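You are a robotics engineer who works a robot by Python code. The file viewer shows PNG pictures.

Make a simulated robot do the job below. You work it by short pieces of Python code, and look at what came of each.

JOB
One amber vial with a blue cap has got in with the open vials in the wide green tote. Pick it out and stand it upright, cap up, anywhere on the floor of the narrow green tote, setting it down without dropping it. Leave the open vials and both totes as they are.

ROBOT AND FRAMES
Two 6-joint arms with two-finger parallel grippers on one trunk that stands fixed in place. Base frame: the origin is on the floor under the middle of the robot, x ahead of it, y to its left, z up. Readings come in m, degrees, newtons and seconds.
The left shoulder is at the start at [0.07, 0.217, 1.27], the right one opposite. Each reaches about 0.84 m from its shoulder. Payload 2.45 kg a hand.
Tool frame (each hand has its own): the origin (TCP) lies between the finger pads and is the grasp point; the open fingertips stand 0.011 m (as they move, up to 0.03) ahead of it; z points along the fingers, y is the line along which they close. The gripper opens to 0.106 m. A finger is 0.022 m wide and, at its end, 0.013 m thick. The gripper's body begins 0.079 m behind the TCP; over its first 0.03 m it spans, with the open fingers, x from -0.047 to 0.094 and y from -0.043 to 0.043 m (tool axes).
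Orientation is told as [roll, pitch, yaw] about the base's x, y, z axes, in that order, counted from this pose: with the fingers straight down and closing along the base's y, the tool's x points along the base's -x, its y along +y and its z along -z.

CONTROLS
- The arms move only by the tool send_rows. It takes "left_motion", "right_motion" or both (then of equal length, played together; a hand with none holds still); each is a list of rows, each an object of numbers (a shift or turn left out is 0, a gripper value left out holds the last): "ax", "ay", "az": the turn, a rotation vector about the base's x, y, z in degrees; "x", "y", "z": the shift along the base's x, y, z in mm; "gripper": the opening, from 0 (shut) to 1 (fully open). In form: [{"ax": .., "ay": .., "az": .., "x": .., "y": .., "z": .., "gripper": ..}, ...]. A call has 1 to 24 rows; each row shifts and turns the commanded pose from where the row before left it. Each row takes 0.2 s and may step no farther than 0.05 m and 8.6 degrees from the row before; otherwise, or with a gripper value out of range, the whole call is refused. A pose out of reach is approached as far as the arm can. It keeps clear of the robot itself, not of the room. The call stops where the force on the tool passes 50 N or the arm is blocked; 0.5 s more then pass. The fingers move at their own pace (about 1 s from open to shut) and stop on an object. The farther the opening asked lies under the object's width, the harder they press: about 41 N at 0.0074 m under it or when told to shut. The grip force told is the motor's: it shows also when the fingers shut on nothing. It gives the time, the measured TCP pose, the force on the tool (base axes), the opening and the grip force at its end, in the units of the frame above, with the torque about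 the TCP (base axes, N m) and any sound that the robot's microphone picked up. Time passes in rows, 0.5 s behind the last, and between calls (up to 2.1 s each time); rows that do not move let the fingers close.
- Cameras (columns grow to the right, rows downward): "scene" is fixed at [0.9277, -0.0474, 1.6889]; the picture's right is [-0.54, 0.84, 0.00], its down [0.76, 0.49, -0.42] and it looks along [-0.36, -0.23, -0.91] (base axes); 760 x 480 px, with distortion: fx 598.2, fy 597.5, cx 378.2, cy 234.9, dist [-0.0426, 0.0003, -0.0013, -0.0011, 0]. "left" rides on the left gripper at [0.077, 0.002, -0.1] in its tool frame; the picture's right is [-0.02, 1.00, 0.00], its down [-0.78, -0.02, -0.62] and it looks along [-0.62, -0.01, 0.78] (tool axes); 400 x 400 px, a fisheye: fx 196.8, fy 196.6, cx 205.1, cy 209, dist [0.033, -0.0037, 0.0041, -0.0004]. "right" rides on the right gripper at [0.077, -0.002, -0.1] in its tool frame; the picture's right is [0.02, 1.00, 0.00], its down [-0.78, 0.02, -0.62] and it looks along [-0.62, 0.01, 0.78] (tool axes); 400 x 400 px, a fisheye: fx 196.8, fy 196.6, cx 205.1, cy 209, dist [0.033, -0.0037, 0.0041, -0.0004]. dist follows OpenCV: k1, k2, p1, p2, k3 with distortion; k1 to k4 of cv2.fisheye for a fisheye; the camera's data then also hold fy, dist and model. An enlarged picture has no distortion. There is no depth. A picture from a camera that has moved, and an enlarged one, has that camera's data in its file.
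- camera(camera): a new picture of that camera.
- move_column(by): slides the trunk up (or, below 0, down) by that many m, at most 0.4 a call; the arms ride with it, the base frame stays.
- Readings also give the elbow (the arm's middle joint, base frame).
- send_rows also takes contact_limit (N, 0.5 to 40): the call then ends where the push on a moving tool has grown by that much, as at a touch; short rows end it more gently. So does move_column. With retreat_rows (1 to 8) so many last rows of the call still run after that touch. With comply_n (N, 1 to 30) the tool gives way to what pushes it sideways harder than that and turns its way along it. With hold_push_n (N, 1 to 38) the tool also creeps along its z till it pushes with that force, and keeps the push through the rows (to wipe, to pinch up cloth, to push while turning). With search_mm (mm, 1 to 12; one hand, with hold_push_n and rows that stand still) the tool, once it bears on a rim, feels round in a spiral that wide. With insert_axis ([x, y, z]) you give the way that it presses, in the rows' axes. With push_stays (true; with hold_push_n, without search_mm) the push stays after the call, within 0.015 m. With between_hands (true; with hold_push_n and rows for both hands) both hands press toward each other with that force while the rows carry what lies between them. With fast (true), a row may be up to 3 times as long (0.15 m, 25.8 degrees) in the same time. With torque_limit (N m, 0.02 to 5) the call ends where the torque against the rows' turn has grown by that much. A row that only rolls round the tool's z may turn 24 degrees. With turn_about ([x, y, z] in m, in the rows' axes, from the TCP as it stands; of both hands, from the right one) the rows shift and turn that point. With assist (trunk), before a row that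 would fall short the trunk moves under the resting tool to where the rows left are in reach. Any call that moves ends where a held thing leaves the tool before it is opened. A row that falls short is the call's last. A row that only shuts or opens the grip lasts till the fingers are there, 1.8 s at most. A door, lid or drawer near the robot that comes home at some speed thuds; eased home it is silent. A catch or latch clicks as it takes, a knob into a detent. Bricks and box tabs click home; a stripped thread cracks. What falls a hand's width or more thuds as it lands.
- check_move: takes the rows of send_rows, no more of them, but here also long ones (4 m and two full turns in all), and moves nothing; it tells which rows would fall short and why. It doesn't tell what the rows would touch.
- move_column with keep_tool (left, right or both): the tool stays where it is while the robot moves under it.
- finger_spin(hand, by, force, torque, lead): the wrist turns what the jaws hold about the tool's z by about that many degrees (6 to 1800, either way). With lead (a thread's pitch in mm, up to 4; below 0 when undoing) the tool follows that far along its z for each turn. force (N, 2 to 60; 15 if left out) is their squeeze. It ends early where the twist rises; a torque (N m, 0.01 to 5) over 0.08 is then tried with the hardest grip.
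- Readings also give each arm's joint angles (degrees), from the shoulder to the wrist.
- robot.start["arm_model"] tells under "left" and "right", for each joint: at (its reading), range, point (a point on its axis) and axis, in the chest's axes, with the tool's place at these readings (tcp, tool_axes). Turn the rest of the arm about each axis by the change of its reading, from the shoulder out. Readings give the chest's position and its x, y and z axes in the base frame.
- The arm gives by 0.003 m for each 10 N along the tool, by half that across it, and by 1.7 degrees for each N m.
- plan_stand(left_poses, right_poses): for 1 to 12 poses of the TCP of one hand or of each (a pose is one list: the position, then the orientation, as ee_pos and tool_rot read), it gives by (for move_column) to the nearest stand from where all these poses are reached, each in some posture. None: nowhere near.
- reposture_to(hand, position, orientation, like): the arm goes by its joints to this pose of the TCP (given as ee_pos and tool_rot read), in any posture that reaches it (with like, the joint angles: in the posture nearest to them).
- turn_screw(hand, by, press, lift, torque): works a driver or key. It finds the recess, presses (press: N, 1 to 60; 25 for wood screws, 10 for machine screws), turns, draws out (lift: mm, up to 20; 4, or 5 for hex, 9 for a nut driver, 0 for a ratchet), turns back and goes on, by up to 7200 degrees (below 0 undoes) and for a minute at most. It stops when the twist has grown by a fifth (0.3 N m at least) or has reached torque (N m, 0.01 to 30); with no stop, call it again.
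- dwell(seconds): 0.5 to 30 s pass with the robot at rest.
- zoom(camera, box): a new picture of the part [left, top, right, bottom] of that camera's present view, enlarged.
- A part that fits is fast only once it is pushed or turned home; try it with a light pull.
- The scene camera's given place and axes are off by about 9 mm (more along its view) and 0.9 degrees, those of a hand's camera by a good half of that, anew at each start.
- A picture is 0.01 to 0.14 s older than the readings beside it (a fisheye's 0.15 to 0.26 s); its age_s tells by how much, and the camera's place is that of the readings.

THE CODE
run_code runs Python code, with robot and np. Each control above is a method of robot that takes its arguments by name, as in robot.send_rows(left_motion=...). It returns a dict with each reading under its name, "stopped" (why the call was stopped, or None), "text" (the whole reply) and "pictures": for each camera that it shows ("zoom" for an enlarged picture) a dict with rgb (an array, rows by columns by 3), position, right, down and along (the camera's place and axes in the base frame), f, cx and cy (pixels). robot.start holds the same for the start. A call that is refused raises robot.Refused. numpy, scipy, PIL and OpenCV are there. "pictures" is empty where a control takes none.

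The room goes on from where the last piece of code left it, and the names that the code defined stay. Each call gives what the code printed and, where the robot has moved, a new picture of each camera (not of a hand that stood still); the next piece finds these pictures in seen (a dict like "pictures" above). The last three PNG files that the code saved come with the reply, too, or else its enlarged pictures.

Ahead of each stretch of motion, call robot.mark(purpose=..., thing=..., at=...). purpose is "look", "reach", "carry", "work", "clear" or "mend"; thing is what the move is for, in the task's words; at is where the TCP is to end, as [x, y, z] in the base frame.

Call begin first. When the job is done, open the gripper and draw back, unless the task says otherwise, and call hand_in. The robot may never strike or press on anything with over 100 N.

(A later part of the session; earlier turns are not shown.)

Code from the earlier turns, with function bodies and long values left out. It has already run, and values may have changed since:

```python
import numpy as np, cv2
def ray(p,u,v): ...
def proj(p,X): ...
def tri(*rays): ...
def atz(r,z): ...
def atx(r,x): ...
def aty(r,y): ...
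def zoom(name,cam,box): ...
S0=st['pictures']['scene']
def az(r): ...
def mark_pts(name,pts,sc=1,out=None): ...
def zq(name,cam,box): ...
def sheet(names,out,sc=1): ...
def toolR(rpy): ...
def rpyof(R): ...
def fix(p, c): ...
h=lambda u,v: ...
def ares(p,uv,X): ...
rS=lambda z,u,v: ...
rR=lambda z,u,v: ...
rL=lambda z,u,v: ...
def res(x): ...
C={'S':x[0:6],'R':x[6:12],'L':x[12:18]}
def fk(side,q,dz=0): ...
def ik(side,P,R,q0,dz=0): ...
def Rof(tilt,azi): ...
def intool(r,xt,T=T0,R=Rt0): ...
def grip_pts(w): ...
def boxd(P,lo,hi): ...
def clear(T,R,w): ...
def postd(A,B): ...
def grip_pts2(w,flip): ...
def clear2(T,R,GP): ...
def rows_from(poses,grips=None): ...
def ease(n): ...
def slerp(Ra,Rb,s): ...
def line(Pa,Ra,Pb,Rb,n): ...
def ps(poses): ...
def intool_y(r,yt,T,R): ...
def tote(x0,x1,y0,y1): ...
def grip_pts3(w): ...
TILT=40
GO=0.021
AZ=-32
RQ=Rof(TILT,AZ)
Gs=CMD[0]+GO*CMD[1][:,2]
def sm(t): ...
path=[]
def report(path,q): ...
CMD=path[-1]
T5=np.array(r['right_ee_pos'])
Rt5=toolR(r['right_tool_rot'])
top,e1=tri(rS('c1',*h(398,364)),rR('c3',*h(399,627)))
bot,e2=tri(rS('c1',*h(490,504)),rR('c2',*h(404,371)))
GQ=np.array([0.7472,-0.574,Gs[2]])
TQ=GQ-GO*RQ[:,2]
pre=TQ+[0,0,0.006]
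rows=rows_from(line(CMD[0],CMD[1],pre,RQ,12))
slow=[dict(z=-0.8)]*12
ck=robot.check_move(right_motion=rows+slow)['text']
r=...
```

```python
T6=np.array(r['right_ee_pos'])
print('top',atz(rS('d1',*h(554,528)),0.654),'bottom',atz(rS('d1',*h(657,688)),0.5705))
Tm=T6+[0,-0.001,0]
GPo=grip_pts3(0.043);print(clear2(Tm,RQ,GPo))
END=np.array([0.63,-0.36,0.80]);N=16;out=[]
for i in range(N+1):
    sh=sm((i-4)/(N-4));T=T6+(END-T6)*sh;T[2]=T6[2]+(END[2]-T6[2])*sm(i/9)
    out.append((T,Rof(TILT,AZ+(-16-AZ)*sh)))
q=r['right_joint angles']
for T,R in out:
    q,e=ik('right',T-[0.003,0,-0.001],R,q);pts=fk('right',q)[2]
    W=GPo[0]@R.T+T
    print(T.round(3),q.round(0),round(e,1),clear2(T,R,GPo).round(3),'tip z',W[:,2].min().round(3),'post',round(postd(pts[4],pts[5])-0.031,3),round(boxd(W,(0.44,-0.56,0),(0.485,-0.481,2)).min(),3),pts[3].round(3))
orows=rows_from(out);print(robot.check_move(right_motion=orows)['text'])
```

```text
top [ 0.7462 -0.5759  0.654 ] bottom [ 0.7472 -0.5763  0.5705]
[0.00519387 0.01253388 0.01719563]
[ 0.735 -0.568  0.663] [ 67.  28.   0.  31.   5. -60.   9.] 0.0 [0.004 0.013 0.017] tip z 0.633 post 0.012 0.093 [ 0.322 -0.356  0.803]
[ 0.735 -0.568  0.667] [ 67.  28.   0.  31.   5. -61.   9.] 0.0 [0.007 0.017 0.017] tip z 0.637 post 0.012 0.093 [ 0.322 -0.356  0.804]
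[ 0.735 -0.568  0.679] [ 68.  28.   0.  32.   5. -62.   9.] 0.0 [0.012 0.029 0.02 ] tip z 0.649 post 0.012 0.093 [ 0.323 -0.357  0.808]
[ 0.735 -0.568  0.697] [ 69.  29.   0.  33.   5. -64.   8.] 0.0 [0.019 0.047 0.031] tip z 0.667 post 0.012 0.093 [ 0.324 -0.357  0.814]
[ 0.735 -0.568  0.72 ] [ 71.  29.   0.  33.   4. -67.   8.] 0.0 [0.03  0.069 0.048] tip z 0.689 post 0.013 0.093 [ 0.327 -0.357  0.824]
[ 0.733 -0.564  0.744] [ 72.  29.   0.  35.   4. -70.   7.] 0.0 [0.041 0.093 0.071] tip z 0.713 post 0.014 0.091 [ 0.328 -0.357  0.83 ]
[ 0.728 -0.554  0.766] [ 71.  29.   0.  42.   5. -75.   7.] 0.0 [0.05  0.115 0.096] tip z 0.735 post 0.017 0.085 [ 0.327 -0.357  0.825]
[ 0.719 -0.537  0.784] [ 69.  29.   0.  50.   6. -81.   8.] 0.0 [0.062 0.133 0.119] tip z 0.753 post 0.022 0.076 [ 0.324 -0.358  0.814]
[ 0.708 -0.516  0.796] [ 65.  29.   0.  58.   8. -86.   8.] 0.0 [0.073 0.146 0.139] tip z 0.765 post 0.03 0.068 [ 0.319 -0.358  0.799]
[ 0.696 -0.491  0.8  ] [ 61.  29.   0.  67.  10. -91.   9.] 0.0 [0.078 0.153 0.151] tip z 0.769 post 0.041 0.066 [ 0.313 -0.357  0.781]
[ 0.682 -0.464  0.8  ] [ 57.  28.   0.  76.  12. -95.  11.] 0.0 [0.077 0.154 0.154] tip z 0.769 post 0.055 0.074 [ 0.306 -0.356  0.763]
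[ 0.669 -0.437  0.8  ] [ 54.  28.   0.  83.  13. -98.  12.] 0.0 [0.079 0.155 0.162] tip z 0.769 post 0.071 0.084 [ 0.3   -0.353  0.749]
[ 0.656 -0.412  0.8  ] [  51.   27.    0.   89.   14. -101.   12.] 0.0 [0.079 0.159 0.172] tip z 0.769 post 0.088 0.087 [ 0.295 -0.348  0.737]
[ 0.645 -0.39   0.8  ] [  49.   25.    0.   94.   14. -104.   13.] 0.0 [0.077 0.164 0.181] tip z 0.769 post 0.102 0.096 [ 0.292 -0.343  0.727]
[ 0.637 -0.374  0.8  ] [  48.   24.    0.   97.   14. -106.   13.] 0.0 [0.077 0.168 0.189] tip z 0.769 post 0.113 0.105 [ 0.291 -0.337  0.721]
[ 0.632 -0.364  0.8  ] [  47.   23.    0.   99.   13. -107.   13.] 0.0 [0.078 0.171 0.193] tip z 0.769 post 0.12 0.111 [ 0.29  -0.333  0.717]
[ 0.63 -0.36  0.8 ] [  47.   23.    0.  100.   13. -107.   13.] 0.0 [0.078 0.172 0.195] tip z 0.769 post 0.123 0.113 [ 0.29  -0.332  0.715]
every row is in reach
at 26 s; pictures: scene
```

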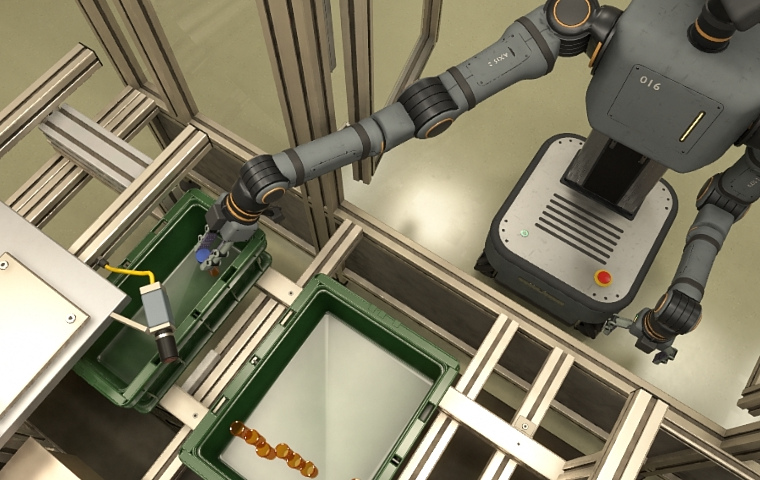

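```python
robot.mark(purpose='clear',thing='amber vial with the blue cap',at=[float(v) for v in END])
r=robot.send_rows(right_motion=[dict(gripper=0.29),dict(gripper=0.39)]);print({k:r[k] for k in ('stopped','right_ee_pos','right_wrist_force','right_gripper_width','right_gripper_force')})
zq('e1','scene',[170,200,280,300])
if r['stopped'] is None and r['right_gripper_width']>0.039:
    for i,a in enumerate(orows):
        if i>=8: a['gripper']=1.0
    r=robot.send_rows(right_motion=orows);print(r['text'])
zq('e2','scene',[170,200,280,300]);sheet(['e1','e2'],'a.png',1)
```

```text
{'stopped': None, 'right_ee_pos': [0.7344, -0.5677, 0.663], 'right_wrist_force': [0.5, 0.3, 0.4], 'right_gripper_width': 0.0417, 'right_gripper_force': 0.2}
t: 31.3
left_ee_pos: [0.3396, 0.2158, 0.4154]
left_tool_rot: [0.1, 0.0, 0.1]
left_wrist_force: [0.4, 0.4, 0.6]
left_wrist_torque: [0.02, 0.0, -0.01]
left_gripper_width: 0.1059
left_gripper_force: 0.0
left_joint angles: [-15.5, 0.0, 0.0, 119.2, -0.1, -103.7, -0.1]
left_elbow: [0.0178, 0.2146, 0.5863]
right_ee_pos: [0.632, -0.3603, 0.7998]
right_tool_rot: [-0.2, -40.2, -16.0]
right_wrist_force: [-0.3, 0.2, 0.6]
right_wrist_torque: [-0.01, -0.01, -0.02]
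right_gripper_width: 0.1061
right_gripper_force: 0.1
right_joint angles: [47.2, 22.3, 0.0, 99.6, 12.2, -107.3, 12.9]
right_elbow: [0.2936, -0.3294, 0.7157]
right joints allow a turn about the tool's z of: [160.0, -180.0]
trunk travel left (down, up): [-0.353, 0.587]
chest position: [0.0015, -0.0007, 0.8795]
chest axes: [[1.0, 0.0, -0.0025], [0.0, 1.0, 0.0006], [0.0025, -0.0006, 1.0]]
at 31 s; pictures: scene, right, a.png
```

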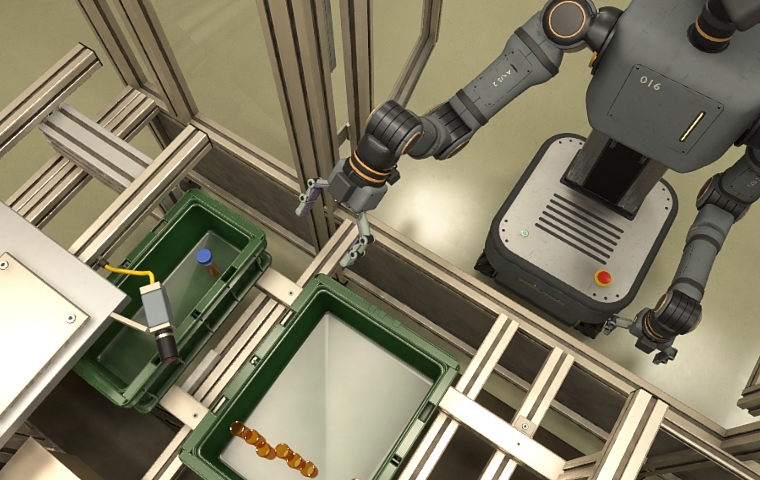

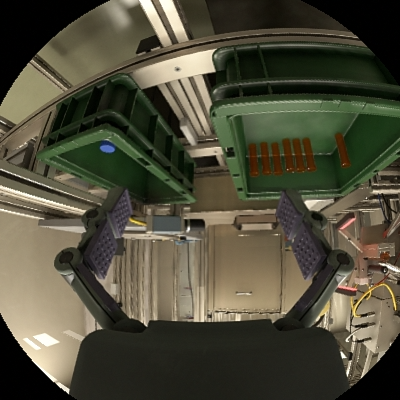

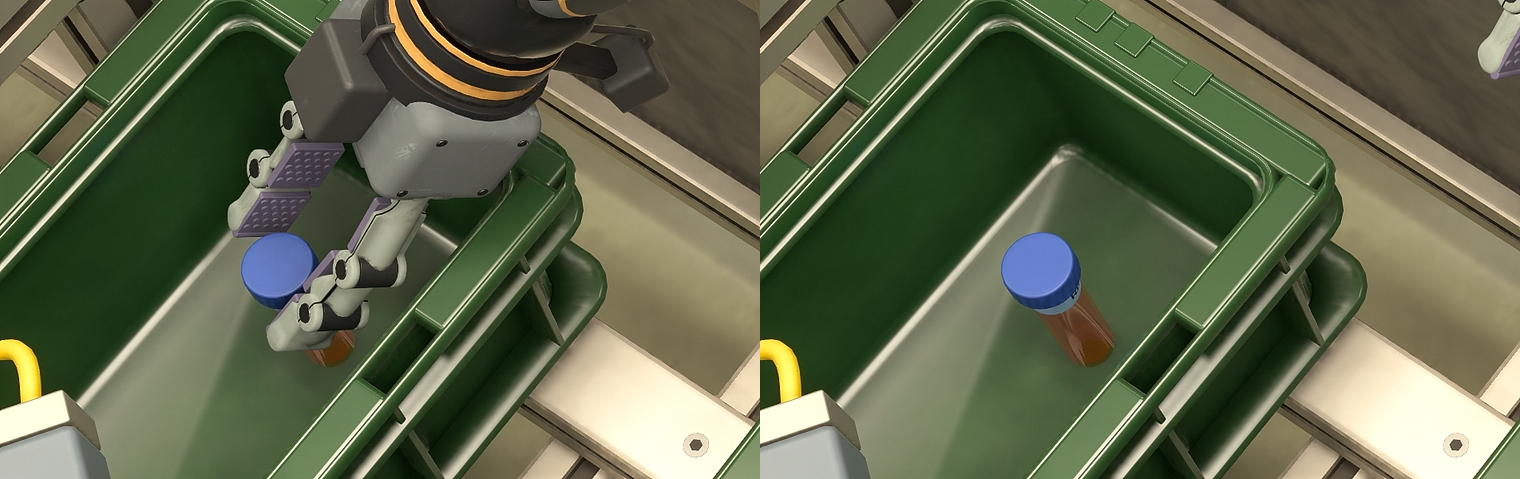

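```python
print('top',atz(rS('e2',278,265),0.654),'bottom',atz(rS('e2',329,343),0.5705),tri(rS('e2',278,265),ray(fix(seen['right'],C['R']),107,149)))
A=cv2.cvtColor(S0['rgb'],cv2.COLOR_RGB2GRAY).astype(np.float32);B=cv2.cvtColor(seen['scene']['rgb'],cv2.COLOR_RGB2GRAY).astype(np.float32)
for n,(x0_,y0_,x1_,y1_) in dict(open_vials=(220,412,370,480),wide=(400,330,470,440),narrow_far=(70,350,160,420),narrow_near=(160,180,275,245)).items():
    print(n,np.round(cv2.phaseCorrelate(A[y0_:y1_,x0_:x1_],B[y0_:y1_,x0_:x1_])[0],2))
```

```text
top [ 0.7463 -0.5751  0.654 ] bottom [ 0.7468 -0.5762  0.5705] (array([ 0.7463, -0.5747,  0.656 ]), [0.0007, 0.0007])
open_vials [0. 0.]
wide [ 0.02 -0.01]
narrow_far [-0.03  0.02]
narrow_near [-0.02 -0.01]
at 31 s; pictures: none, as the robot has not moved
```

Request:
hand_in()

```text
Handed in.
```

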